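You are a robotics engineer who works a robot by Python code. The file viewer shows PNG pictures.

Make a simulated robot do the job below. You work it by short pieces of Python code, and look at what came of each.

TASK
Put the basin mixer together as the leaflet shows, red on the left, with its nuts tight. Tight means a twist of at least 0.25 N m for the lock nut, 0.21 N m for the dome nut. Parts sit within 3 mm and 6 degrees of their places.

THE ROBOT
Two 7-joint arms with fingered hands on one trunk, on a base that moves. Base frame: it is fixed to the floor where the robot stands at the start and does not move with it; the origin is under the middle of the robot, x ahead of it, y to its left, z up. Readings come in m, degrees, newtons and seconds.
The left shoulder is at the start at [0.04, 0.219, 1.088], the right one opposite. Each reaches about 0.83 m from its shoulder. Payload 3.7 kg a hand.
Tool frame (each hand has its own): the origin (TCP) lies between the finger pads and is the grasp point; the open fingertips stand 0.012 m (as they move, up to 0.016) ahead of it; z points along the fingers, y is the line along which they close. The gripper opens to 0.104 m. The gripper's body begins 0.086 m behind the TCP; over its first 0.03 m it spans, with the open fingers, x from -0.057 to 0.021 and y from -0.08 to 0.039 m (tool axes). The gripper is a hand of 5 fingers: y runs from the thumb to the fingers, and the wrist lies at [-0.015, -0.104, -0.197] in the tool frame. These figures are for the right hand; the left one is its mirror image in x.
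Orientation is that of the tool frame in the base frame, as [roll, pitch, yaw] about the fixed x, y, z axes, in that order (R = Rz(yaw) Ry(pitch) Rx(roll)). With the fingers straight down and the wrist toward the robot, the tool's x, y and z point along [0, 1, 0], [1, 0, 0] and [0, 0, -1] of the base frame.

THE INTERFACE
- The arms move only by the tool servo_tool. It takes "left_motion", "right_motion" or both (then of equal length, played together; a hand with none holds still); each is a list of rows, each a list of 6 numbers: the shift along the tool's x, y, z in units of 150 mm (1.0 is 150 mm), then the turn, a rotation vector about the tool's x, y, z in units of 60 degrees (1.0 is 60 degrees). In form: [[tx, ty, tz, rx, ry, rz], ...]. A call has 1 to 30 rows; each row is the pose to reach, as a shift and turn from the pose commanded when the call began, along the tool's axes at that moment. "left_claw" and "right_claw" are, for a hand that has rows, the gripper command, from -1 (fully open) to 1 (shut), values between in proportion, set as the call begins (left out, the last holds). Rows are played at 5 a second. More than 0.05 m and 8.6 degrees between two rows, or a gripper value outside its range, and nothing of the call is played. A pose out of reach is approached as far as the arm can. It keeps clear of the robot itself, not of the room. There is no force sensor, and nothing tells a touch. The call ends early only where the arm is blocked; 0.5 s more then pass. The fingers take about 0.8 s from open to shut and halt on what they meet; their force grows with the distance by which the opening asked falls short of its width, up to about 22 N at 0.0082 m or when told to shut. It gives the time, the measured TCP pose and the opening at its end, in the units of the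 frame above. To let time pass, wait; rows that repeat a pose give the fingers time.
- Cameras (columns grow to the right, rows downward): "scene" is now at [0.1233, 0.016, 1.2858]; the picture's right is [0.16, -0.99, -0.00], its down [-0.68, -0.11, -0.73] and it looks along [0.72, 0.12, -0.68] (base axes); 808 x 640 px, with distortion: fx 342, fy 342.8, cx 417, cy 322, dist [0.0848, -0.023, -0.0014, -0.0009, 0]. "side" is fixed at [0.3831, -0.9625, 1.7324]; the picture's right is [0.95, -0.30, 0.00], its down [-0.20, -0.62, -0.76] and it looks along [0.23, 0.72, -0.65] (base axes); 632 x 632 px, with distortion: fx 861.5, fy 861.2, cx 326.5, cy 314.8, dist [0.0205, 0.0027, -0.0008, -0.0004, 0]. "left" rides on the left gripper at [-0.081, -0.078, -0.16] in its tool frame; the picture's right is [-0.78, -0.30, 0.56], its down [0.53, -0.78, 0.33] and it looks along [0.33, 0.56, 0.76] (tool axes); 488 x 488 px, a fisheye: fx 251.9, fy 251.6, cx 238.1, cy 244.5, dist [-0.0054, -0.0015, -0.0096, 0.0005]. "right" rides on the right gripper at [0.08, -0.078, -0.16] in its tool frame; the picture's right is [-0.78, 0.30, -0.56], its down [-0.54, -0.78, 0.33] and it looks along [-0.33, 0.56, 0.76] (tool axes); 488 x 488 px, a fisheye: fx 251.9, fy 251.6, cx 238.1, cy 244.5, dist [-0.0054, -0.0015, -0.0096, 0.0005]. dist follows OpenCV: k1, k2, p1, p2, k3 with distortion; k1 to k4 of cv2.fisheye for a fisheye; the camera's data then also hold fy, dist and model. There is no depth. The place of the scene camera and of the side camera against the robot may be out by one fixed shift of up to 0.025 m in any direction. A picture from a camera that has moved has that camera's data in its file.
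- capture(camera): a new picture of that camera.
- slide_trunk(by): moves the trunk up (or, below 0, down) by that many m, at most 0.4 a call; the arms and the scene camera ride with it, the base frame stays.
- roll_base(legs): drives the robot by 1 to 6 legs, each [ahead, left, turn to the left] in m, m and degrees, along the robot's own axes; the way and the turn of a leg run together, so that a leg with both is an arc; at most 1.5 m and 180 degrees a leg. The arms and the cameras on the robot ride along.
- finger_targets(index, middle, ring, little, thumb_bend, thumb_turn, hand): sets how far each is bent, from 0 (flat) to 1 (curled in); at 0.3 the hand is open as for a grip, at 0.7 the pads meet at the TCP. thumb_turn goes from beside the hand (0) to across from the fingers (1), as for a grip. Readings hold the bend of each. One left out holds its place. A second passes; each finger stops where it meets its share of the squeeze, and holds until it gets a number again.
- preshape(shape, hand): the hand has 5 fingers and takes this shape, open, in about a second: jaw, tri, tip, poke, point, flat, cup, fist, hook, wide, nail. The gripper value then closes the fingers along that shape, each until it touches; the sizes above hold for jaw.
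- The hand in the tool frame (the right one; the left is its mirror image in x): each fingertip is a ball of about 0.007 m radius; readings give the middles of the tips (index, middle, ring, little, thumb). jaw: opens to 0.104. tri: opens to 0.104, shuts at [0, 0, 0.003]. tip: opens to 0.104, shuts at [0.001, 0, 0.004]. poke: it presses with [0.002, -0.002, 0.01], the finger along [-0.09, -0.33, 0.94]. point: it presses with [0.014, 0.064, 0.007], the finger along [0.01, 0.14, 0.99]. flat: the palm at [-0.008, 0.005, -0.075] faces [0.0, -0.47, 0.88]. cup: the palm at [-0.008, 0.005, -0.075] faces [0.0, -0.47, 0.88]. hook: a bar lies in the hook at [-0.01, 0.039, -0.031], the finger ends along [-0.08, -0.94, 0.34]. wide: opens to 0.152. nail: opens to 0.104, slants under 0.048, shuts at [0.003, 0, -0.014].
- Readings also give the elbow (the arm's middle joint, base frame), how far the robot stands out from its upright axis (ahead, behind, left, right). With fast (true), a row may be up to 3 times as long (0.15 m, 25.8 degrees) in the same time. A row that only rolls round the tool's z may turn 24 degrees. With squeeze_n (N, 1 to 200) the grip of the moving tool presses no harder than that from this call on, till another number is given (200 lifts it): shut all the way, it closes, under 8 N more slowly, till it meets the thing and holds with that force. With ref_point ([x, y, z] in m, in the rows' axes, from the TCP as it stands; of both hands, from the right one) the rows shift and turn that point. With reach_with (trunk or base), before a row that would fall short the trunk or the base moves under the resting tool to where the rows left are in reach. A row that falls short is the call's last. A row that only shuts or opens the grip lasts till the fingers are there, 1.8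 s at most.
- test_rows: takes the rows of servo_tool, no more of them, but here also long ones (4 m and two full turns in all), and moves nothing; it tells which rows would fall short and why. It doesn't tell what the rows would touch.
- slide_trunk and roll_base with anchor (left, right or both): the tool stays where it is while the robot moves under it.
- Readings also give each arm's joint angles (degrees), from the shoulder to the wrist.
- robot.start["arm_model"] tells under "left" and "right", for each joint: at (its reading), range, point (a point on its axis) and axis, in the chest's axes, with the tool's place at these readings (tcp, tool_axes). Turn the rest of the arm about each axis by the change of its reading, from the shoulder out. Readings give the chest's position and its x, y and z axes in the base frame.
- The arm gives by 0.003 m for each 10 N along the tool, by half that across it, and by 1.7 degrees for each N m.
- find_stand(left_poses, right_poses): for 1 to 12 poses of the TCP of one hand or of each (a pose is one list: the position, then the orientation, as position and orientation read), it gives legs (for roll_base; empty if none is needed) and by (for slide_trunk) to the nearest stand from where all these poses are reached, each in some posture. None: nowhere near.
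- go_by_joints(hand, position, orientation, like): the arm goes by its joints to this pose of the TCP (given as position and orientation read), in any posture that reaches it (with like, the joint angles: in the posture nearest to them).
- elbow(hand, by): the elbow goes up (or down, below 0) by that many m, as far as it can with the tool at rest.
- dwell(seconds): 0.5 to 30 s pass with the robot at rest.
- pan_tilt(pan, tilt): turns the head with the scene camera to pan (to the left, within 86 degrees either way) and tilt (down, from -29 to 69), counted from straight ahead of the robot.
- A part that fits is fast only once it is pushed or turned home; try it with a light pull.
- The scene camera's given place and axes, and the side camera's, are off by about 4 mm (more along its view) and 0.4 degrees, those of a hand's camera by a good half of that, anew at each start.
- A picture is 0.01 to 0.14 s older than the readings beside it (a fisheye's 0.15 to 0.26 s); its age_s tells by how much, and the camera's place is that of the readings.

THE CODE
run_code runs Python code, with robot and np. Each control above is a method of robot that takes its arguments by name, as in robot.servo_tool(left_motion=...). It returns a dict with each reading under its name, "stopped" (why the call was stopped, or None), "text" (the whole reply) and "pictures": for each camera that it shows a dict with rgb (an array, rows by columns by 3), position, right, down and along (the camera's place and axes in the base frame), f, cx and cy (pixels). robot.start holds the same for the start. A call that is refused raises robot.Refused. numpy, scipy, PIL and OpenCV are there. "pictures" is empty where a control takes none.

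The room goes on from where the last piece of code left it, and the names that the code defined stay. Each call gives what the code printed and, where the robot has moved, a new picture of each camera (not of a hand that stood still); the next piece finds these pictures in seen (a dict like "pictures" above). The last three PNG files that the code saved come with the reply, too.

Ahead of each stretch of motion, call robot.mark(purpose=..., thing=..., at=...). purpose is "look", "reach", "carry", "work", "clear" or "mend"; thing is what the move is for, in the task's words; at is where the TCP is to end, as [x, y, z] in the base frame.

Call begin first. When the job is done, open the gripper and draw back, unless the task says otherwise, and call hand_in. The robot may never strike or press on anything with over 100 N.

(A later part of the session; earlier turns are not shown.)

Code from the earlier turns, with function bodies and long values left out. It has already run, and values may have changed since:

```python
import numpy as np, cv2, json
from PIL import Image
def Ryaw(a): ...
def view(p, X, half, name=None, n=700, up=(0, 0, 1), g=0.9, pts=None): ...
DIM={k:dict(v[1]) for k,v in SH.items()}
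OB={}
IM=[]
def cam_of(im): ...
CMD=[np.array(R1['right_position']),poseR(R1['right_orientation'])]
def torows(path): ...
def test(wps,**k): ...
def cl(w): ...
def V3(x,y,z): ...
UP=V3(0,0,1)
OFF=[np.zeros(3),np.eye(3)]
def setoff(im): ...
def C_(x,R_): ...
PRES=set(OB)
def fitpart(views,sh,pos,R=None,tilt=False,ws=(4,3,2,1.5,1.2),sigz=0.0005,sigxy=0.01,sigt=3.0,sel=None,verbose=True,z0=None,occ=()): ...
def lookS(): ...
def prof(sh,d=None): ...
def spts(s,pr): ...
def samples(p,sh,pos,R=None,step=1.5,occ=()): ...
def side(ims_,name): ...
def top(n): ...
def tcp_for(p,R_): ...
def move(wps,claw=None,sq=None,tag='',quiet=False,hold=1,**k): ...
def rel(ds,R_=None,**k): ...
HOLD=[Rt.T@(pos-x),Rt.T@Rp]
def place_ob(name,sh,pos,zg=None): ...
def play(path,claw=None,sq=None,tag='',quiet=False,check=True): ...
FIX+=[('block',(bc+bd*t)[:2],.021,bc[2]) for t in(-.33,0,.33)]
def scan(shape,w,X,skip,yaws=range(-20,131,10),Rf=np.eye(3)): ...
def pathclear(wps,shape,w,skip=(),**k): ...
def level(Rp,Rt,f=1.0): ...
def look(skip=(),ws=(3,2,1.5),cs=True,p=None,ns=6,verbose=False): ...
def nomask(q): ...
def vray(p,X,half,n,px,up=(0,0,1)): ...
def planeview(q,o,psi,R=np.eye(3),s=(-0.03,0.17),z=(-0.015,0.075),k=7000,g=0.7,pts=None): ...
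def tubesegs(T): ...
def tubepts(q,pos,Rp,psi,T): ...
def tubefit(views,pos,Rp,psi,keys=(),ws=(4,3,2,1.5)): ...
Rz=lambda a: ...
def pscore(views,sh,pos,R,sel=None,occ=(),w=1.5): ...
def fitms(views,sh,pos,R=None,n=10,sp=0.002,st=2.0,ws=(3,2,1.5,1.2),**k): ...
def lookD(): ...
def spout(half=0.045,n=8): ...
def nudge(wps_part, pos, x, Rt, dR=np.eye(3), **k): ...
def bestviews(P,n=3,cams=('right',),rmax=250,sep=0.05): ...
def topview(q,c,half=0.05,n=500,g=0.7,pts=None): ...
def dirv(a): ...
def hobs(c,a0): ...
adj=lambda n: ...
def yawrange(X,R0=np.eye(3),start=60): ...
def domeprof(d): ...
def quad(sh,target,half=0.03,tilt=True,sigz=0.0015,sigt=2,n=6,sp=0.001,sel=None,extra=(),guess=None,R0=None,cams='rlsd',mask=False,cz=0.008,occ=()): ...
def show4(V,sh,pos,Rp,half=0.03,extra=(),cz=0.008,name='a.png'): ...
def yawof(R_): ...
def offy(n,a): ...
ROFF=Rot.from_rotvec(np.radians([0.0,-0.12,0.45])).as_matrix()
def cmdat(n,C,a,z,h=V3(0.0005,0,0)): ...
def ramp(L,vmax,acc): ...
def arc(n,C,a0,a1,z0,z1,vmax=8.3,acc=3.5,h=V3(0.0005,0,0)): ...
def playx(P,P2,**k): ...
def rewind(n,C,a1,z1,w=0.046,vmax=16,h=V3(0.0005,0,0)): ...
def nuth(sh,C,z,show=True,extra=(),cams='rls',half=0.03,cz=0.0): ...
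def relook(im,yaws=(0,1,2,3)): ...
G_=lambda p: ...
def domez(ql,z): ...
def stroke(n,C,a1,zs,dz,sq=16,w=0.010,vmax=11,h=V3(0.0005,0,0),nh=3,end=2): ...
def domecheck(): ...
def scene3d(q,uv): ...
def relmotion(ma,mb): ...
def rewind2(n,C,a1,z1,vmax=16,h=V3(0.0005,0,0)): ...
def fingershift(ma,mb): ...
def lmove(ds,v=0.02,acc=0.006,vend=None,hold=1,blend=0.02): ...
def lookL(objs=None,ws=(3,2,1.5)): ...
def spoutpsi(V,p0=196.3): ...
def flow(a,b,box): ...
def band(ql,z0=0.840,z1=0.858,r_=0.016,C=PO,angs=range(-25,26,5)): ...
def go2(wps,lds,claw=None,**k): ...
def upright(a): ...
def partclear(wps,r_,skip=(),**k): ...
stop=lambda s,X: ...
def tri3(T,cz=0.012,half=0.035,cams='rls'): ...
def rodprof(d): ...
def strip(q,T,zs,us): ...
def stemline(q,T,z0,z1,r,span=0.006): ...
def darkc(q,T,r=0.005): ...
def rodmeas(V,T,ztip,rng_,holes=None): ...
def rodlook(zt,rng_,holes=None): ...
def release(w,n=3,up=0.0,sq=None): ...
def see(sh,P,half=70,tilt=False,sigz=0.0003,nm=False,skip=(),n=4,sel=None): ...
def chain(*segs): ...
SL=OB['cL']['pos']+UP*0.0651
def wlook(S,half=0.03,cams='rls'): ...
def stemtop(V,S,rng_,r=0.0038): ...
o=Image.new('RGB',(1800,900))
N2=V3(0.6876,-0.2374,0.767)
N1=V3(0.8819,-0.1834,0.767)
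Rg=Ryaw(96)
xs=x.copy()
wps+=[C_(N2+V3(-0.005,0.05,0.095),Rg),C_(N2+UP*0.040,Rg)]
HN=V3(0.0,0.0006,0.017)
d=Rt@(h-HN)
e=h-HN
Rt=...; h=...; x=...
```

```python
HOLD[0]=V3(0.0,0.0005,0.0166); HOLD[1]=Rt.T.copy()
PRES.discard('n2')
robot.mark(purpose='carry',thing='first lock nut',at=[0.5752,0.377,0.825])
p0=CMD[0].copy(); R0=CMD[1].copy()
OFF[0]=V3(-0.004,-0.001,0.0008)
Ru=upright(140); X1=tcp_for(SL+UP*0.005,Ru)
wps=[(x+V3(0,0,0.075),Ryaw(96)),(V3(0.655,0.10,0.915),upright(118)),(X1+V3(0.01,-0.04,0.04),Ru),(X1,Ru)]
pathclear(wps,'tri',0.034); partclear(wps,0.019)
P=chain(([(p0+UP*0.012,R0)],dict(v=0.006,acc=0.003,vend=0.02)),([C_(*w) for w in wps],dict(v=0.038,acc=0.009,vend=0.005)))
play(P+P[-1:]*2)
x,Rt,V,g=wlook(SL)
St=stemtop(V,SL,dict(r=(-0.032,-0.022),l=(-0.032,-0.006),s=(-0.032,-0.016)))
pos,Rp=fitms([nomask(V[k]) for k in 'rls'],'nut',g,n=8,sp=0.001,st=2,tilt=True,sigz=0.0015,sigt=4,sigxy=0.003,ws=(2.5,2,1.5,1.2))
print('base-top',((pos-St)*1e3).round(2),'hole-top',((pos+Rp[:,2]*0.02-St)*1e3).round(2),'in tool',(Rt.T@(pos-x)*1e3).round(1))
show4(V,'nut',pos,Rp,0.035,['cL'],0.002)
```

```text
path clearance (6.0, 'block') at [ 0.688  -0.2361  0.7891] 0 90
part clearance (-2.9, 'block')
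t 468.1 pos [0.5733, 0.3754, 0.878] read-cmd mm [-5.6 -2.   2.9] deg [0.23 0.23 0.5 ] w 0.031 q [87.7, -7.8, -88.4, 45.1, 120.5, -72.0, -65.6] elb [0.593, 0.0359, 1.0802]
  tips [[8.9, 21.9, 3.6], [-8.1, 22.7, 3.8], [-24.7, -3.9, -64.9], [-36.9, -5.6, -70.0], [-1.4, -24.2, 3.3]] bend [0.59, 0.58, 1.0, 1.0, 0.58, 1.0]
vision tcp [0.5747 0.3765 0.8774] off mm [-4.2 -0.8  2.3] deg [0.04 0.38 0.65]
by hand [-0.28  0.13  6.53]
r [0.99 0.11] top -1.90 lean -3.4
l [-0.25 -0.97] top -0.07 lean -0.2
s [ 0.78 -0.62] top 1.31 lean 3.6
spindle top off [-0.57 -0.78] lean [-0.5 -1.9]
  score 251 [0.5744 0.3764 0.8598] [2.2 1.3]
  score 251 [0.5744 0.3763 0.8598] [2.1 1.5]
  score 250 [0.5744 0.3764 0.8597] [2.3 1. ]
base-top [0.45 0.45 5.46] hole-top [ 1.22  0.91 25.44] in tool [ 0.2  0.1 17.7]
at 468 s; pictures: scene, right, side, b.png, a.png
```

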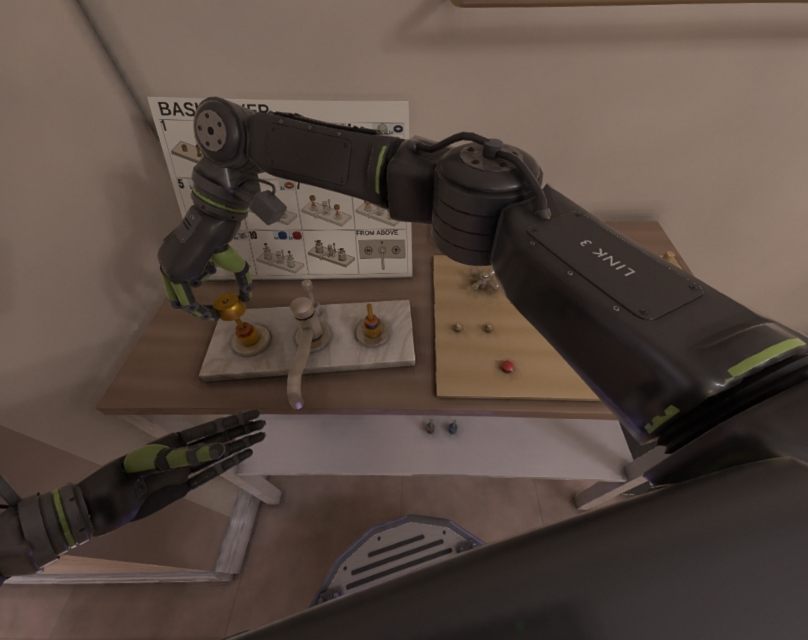

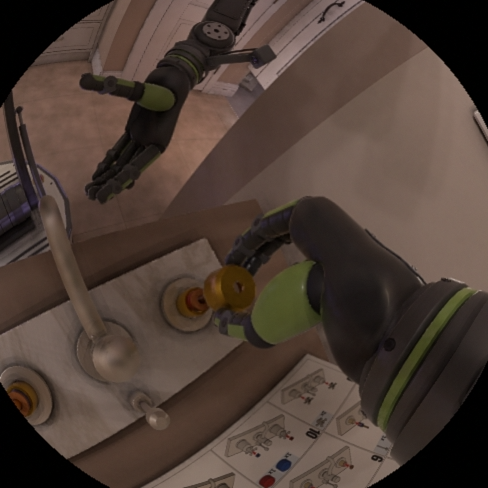

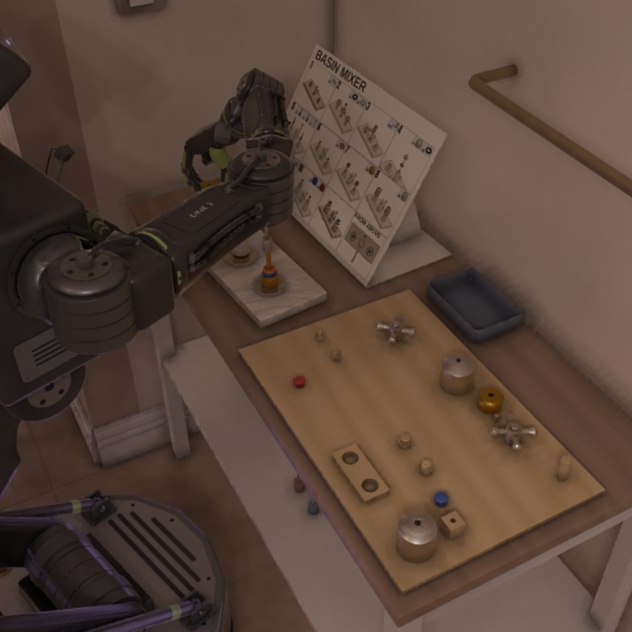

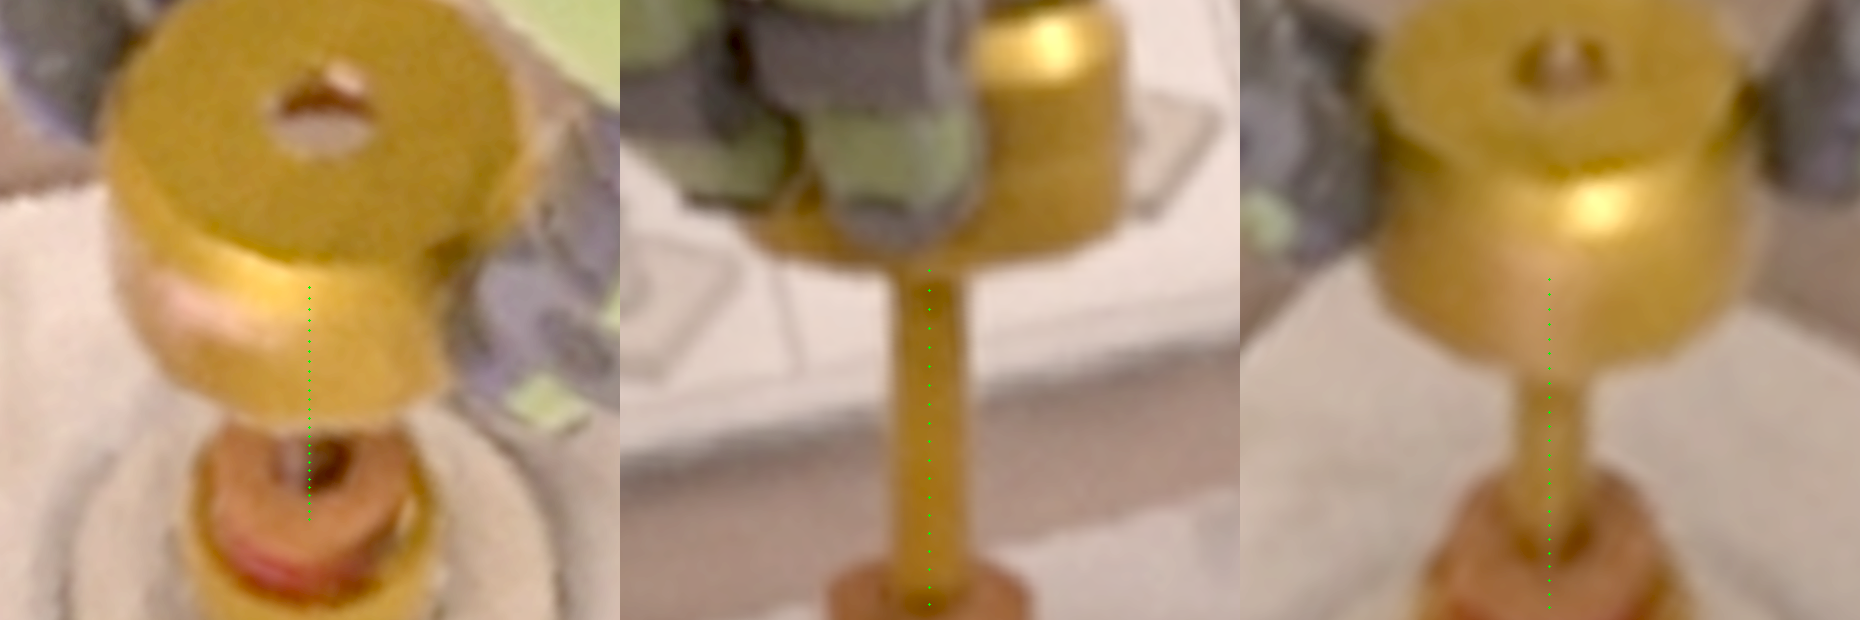

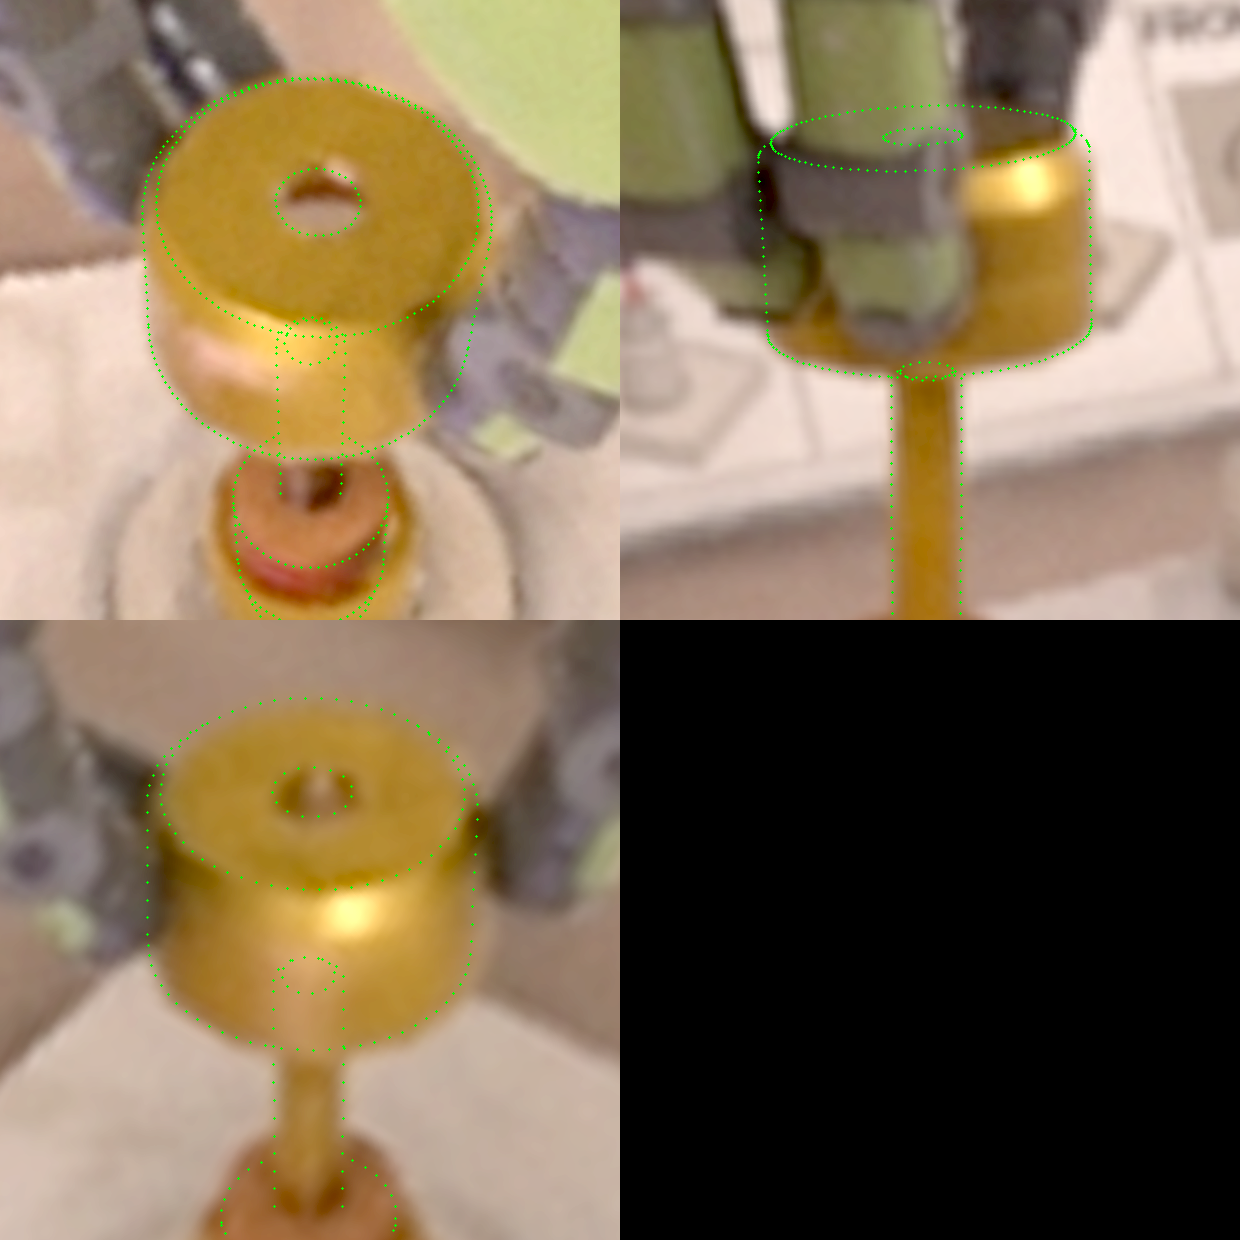

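```python
St=V3(0.5747,0.3767,0.8543)
HOLD[0]=Rt.T@(pos-x); HOLD[1]=Rt.T@Rp
dR=level(Rp,np.eye(3))
nudge([St+V3(0.0002,0.0002,-0.013)],pos,x,Rt,dR=dR,v=0.006,acc=0.002,hold=2)
def nlook(S,cams='rls',half=0.035,tilt=True,extra=(),sh='nut',hz=0.02,guess=None,cz=0.008):
    m=look(); x,Rt=setoff(m); V=dict(r=cam_of(m),l=cam_of(lookL()),s=cam_of(lookS()))
    g=x+Rt@HOLD[0] if guess is None else guess
    pos,Rp=fitms([nomask(V[k]) for k in cams],sh,g,R=Rt@HOLD[1] if tilt else None,n=6,sp=0.001,st=1.5,tilt=tilt,sigz=0.0015,sigt=3,sigxy=0.003,ws=(2.5,2,1.5,1.2))
    print('base-S',((pos-S)*1e3).round(2),'hole-S',((pos+Rp[:,2]*hz-S)*1e3).round(2),'by hand',((g-S)*1e3).round(2),'in tool',(Rt.T@(pos-x)*1e3).round(1))
    P=lambda q:np.vstack([spts(samples(q,sh,pos,Rp,step=1.5),prof(sh))[0]@Rp.T+pos]+[spts(samples(q,OB[n]['sh'],OB[n]['pos'],np.eye(3),step=1.5),prof(OB[n]['sh']))[0]+OB[n]['pos'] for n in extra])
    side([view(V[k],pos+UP*cz,half,None,560,g=0.6,pts=P(V[k])) for k in 'rls'],'a.png'); return pos,Rp,x,Rt,V
pos,Rp,x,Rt,V=nlook(St)
```

```text
t 469.7 pos [0.5754, 0.3765, 0.8587] read-cmd mm [-3.4 -1.   2.1] deg [0.15 0.19 0.5 ] w 0.0313 q [86.1, -6.4, -89.4, 48.7, 117.9, -68.3, -65.2] elb [0.5981, 0.0257, 1.0678]
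  tips [[8.9, 21.9, 3.6], [-8.7, 22.5, 3.7], [-24.7, -3.9, -64.9], [-36.9, -5.6, -70.0], [0.0, -25.5, 3.0]] bend [0.59, 0.59, 1.0, 1.0, 0.57, 1.0]
vision tcp [0.5749 0.3747 0.859 ] off mm [-3.8 -2.8  2.4] deg [-0.03  0.29  0.64]
  score 267 [0.5751 0.3749 0.8412] [0.4 2.6]
  score 267 [0.5751 0.3749 0.8412] [0.6 2.5]
  score 267 [0.5751 0.3749 0.8412] [0.5 2.5]
base-S [  0.4   -1.83 -13.12] hole-S [ 0.56 -0.93  6.85] by hand [  0.58  -1.76 -12.98] in tool [ 0.4  0.2 17.8]
at 470 s; pictures: scene, right, side, a.png
```

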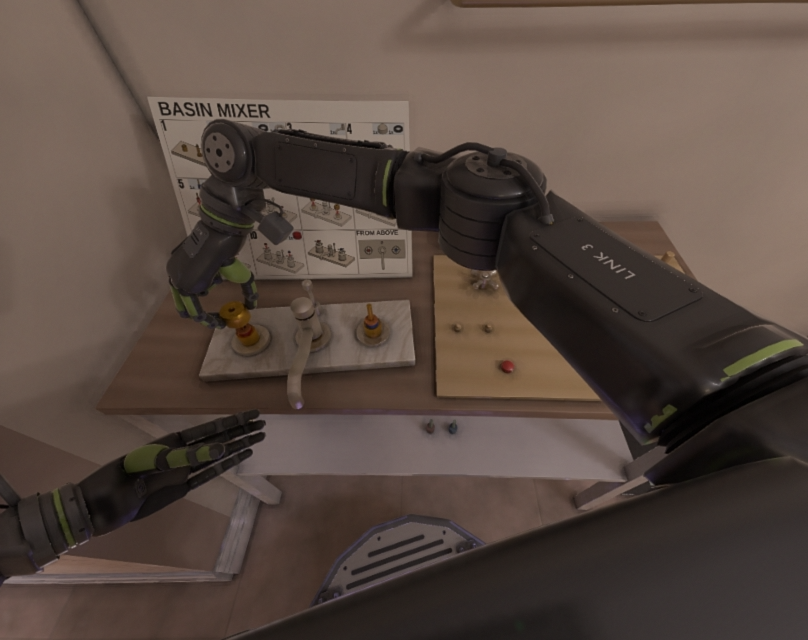

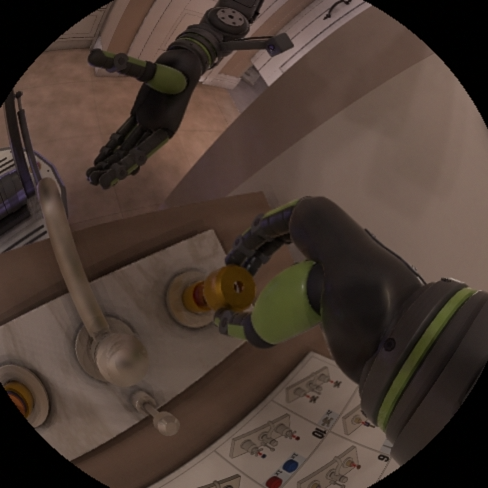

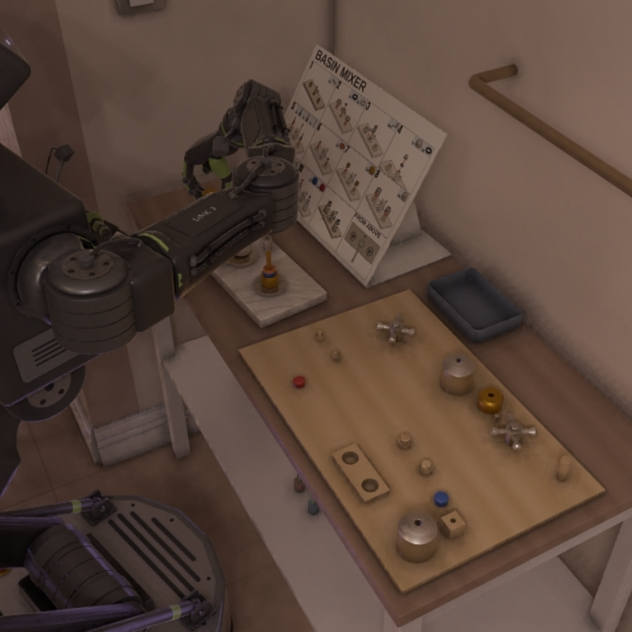

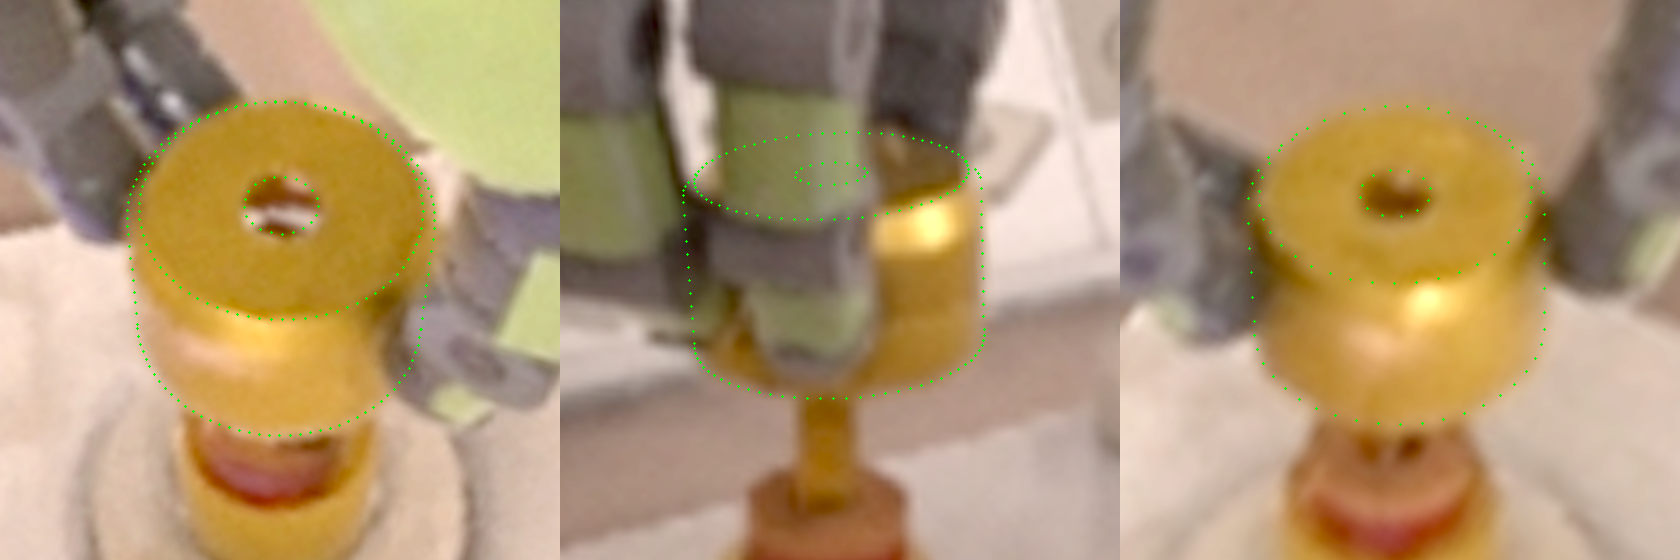

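```python
HOLD[0]=Rt.T@(pos-x); HOLD[1]=Rt.T@Rp
dR=level(Rp,np.eye(3),0.7); a=(dR@Rp)[:,2]
b=St-a*0.02+V3(0,-0.0003,0)
nudge([b+UP*0.0055,b-UP*0.006],pos,x,Rt,dR=dR,v=0.003,acc=0.0012,blend=0.001,hold=2)
pos,Rp,x,Rt,V=nlook(St)
```

```text
t 472.2 pos [0.5728, 0.3765, 0.846] read-cmd mm [-5.4 -1.7  2.3] deg [ 0.01 -0.01  0.54] w 0.0306 q [86.5, -5.1, -92.2, 51.4, 119.9, -64.3, -66.0] elb [0.6017, 0.0185, 1.0657]
  tips [[8.6, 22.1, 3.8], [-8.7, 22.5, 3.7], [-24.7, -3.9, -64.9], [-36.9, -5.6, -70.0], [0.0, -25.5, 3.0]] bend [0.59, 0.59, 1.0, 1.0, 0.57, 1.0]
vision tcp [0.5735 0.3758 0.8455] off mm [-4.7 -2.4  1.8] deg [-0.15  0.03  0.57]
  score 264 [0.574  0.3769 0.828 ] [-0.5 -0.5]
  score 264 [0.574  0.3769 0.828 ] [-0.5 -0.4]
  score 264 [0.574  0.3769 0.828 ] [-0.5 -0.4]
base-S [ -0.67   0.16 -26.35] hole-S [-0.84  0.   -6.35] by hand [ -0.85  -0.18 -26.58] in tool [ 0.   0.3 17.6]
at 472 s; pictures: scene, right, side, a.png
```

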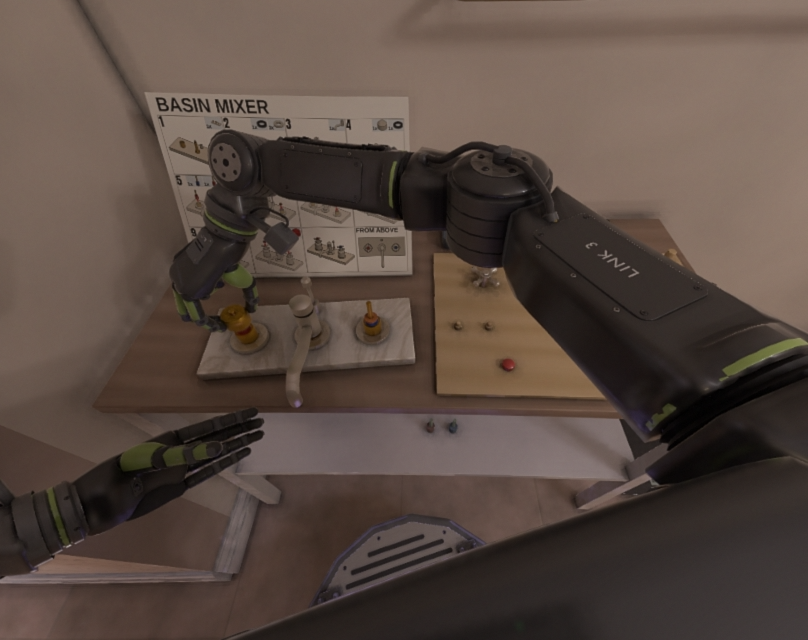

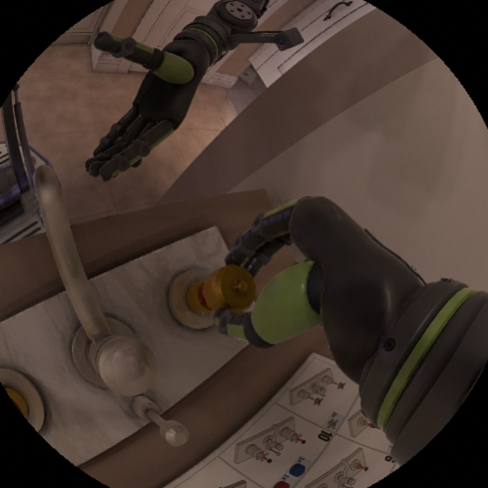

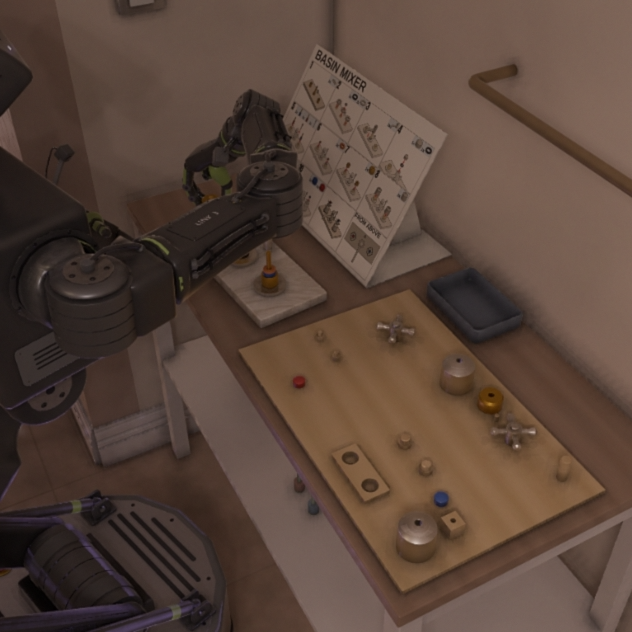

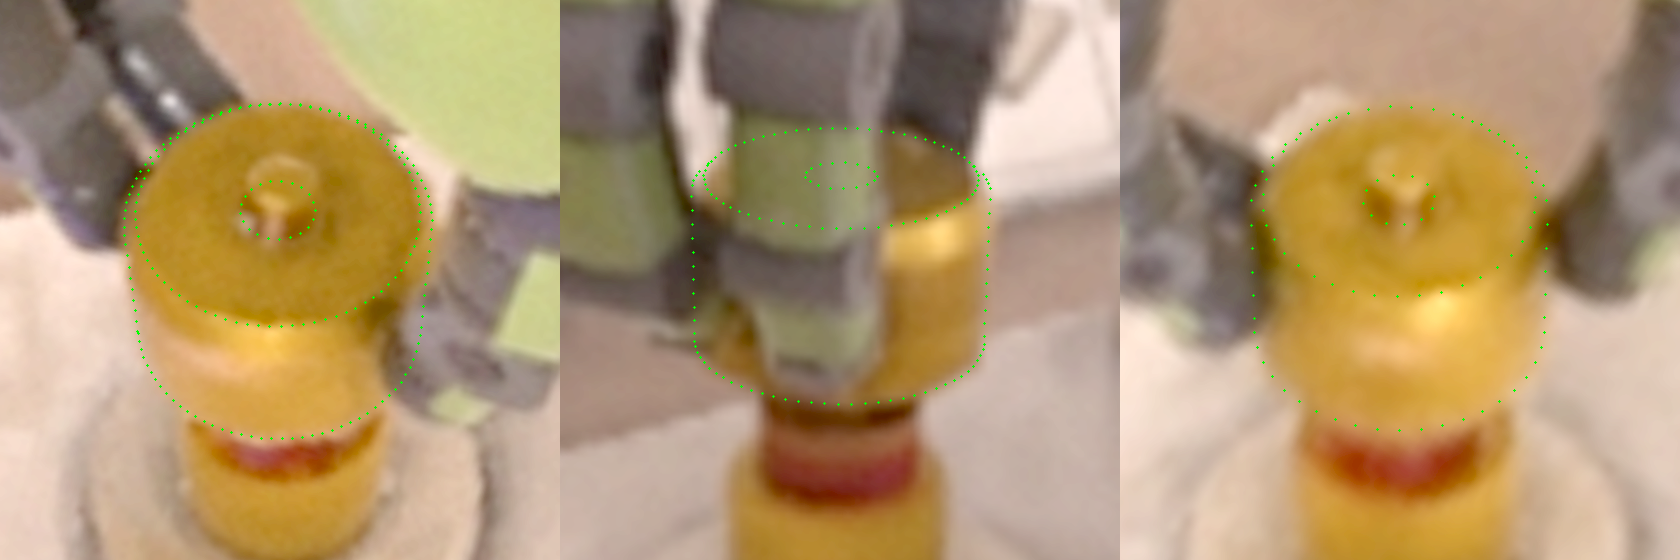

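```python
HOLD[0]=Rt.T@(pos-x); HOLD[1]=Rt.T@Rp
VLc=V3(0.5751,0.3769,0)
nudge([VLc+UP*0.815,VLc+UP*0.8060],pos,x,Rt,v=0.005,acc=0.002,blend=0.002,hold=2)
pos,Rp,x,Rt,V=nlook(top('vL'),extra=['vL'])
```

```text
t 474.1 pos [0.5741, 0.3766, 0.8234] read-cmd mm [-5.2 -1.6  1.6] deg [ 0.01 -0.01  0.54] w 0.0306 q [84.0, -5.7, -92.4, 49.9, 118.7, -63.5, -67.6] elb [0.5984, 0.0174, 1.0506]
  tips [[8.6, 22.1, 3.8], [-8.7, 22.5, 3.7], [-24.7, -3.9, -64.9], [-36.9, -5.6, -70.0], [0.0, -25.5, 3.0]] bend [0.59, 0.59, 1.0, 1.0, 0.57, 1.0]
vision tcp [0.5743 0.3761 0.824 ] off mm [-5.  -2.1  2.2] deg [-0.11  0.09  0.68]
  score 242 [0.5747 0.3771 0.8065] [ 0.4 -0.3]
  score 241 [0.5747 0.3771 0.8065] [ 0.5 -0.2]
  score 240 [0.5746 0.3771 0.8065] [ 0.6 -0.3]
base-S [-0.51  0.18 -2.68] hole-S [-0.35  0.06 17.32] by hand [-0.35  0.17 -2.77] in tool [ 0.1  0.4 17.5]
at 474 s; pictures: scene, right, side, a.png
```

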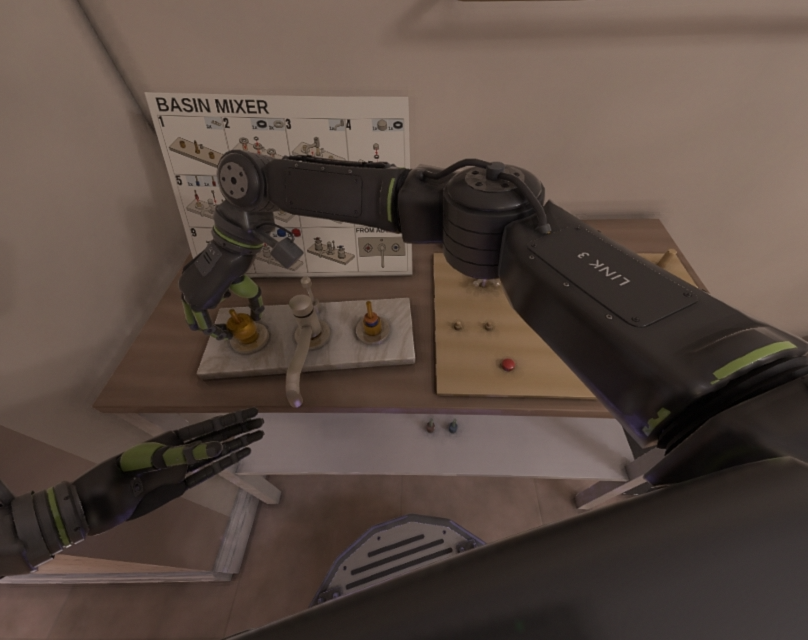

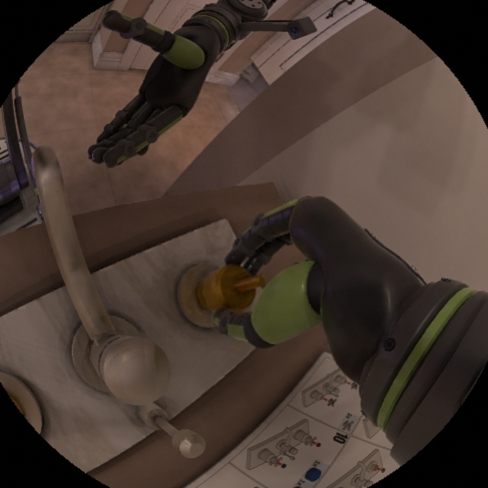

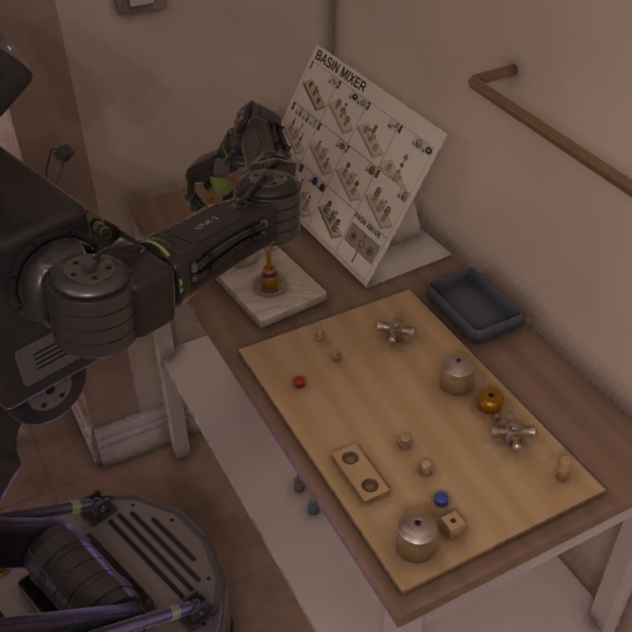

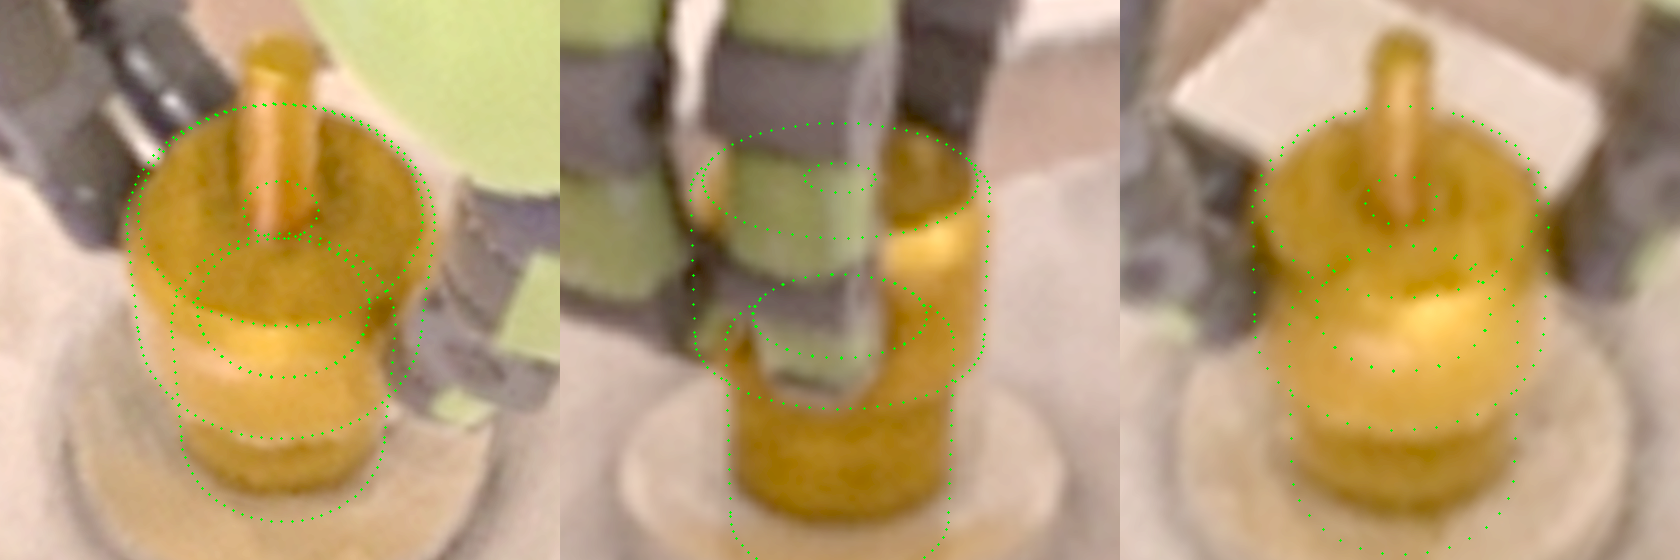

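```python
HOLD[0]=Rt.T@(pos-x); HOLD[1]=Rt.T@Rp
rel([V3(0.0002,0,-0.0025)],v=0.002,acc=0.001,hold=2)
pos,Rp,x,Rt,V=nlook(top('vL'),extra=['vL'])
def relarc(C,da,dz,x,doff=np.zeros(2),vmax=11,acc=4):
    # turn the present command about the vertical through C (x: where the TCP really is)
    P=[]
    for s in ramp(abs(da),vmax,acc):
        Q=Rz(da*s); p=CMD[0]+(Q@((x-C)*V3(1,1,0))-(x-C)*V3(1,1,0))-np.r_[doff,0]*s-UP*dz*s; P.append((p,Q@CMD[1]))
    return P
for da in(-125,-140,-150,-160):
    P=relarc(pos,da,0.0005,x); t=robot.test_rows(right_motion=torows(P)); print(da,len(P),(t if isinstance(t,str) else t['text'])[:300])
```

```text
t 475.2 pos [0.5735, 0.3769, 0.8235] read-cmd mm [-6.  -1.3  4.2] deg [ 0.01 -0.01  0.54] w 0.0304 q [83.9, -5.5, -92.4, 50.1, 118.6, -63.3, -67.6] elb [0.5984, 0.0192, 1.05]
  tips [[8.6, 22.1, 3.8], [-8.7, 22.5, 3.7], [-24.7, -3.9, -64.9], [-36.9, -5.6, -70.0], [-0.6, -25.2, 2.2]] bend [0.58, 0.58, 1.0, 1.0, 0.58, 1.0]
vision tcp [0.5741 0.3762 0.8219] off mm [-5.4 -2.   2.7] deg [-0.08  0.06  0.61]
  score 229 [0.574  0.3767 0.8048] [2.1 1.5]
  score 229 [0.5741 0.3766 0.8049] [1.9 1.6]
  score 229 [0.5741 0.3766 0.8049] [1.9 1.7]
base-S [-1.15 -0.29 -4.32] hole-S [-0.4   0.25 15.66] by hand [-0.71  0.29 -4.69] in tool [ 0.8  0.4 17.1]
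-125 14 every row is in reach
right fingertips at the last pose, as now bent (base frame): [[0.594, 0.391, 0.817], [0.598, 0.375, 0.818], [0.575, 0.357, 0.888], [0.577, 0.345, 0.894], [0.55, 0.371, 0.819]]
-140 16 every row is in reach
right fingertips at the last pose, as now bent (base frame): [[0.596, 0.386, 0.817], [0.596, 0.369, 0.818], [0.57, 0.357, 0.888], [0.569, 0.346, 0.894], [0.549, 0.377, 0.819]]
-150 17 right hand would fall short: row 16, 17 (row 16: joint 2 at its end (1 is at the shoulder); short by 0.001 m and 6.0 degrees; no clear posture reaches the last pose from here; it does with the base 0.071 m ahead and 0.071 to the left; it does with the tool turned by [12.0, 9.0, -1.0] degrees about t
-160 17 right hand would fall short: row 15, 16, 17 (row 15: joint 2 at its end (1 is at the shoulder); short by 0.001 m and 9.0 degrees; no clear posture reaches the last pose from here; it does with the base 0.071 m ahead and 0.071 to the left; it does with the tool turned by [14.0, 6.0, -1.0] degrees abo
at 475 s; pictures: scene, side, a.png
```

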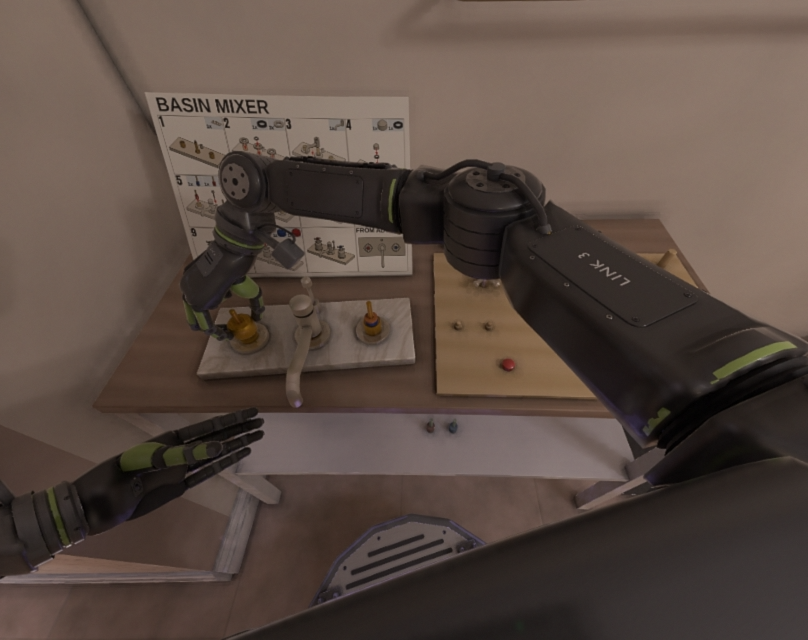

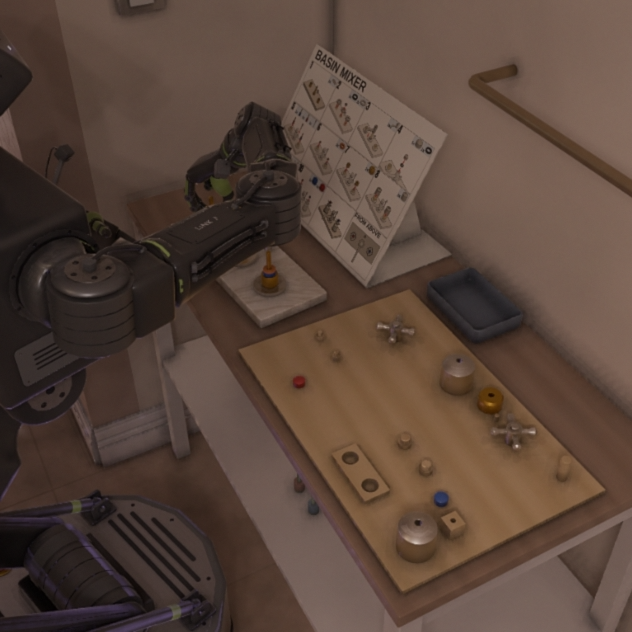

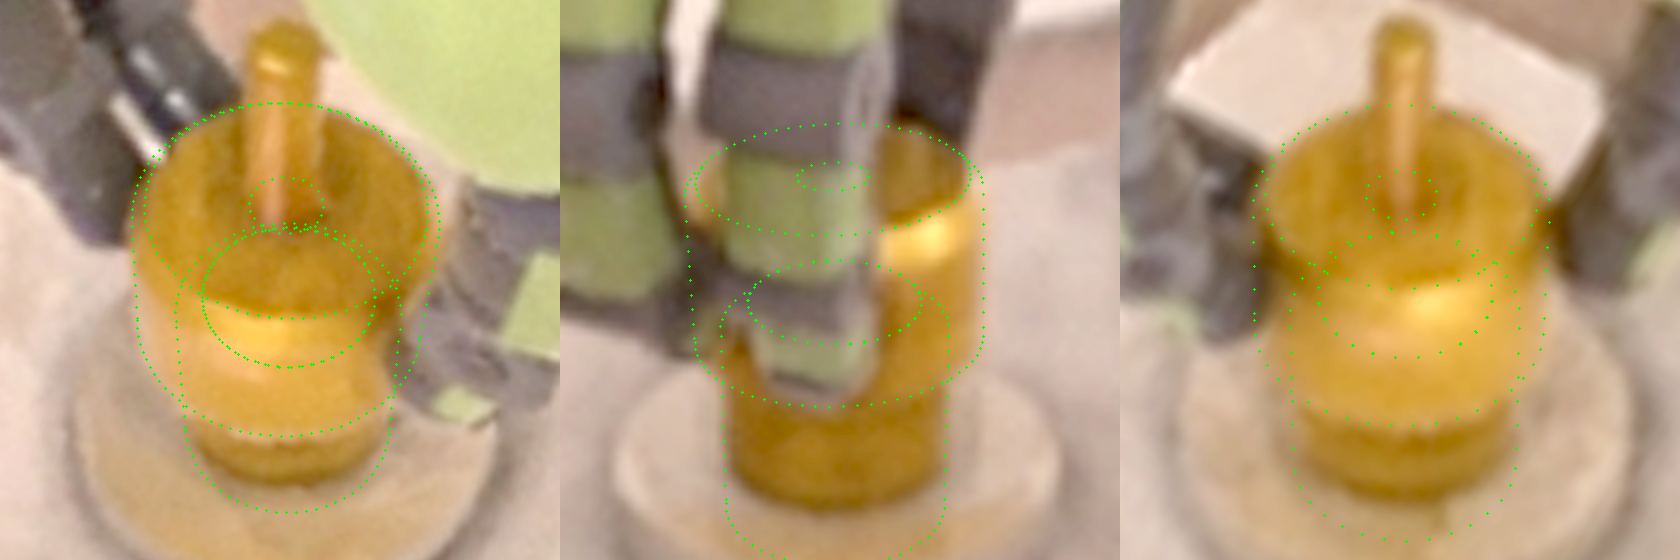

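```python
robot.mark(purpose='work',thing='first lock nut',at=x.tolist())
C=V3(0.5749,0.377,0.8047)
P=relarc(C,-130,0.0014,x,doff=np.array([0.0003,0.0011]))
play(P+P[-1:]*2)
pos,x,Rt,V,m=nuth('nut',VLc,0.8045,cz=0.008)
```

```text
t 478.7 pos [0.5752, 0.3776, 0.8219] read-cmd mm [-4.7 -1.4  4. ] deg [ 0.12 -0.18  0.45] w 0.032 q [79.6, -18.3, -90.0, 63.4, 43.2, -97.1, 96.1] elb [0.5482, 0.0704, 1.0324]
  tips [[7.7, 21.6, 4.5], [-8.7, 22.5, 3.7], [-24.7, -3.9, -64.9], [-36.9, -5.6, -70.0], [-1.0, -24.6, 1.8]] bend [0.59, 0.59, 1.0, 1.0, 0.57, 1.0]
nut z 804.12 mm xy [-0.2  0.4] in tool [ 0.1 -1.  15.4] off [-4.2 -0.7  1.6] [ 0.21 -0.26  0.7 ] w 0.032 tips [[7.7, 21.6, 4.5], [-8.7, 22.5, 3.7], [-1.0, -24.6, 1.8]]
at 479 s; pictures: scene, right, side, a.png
```

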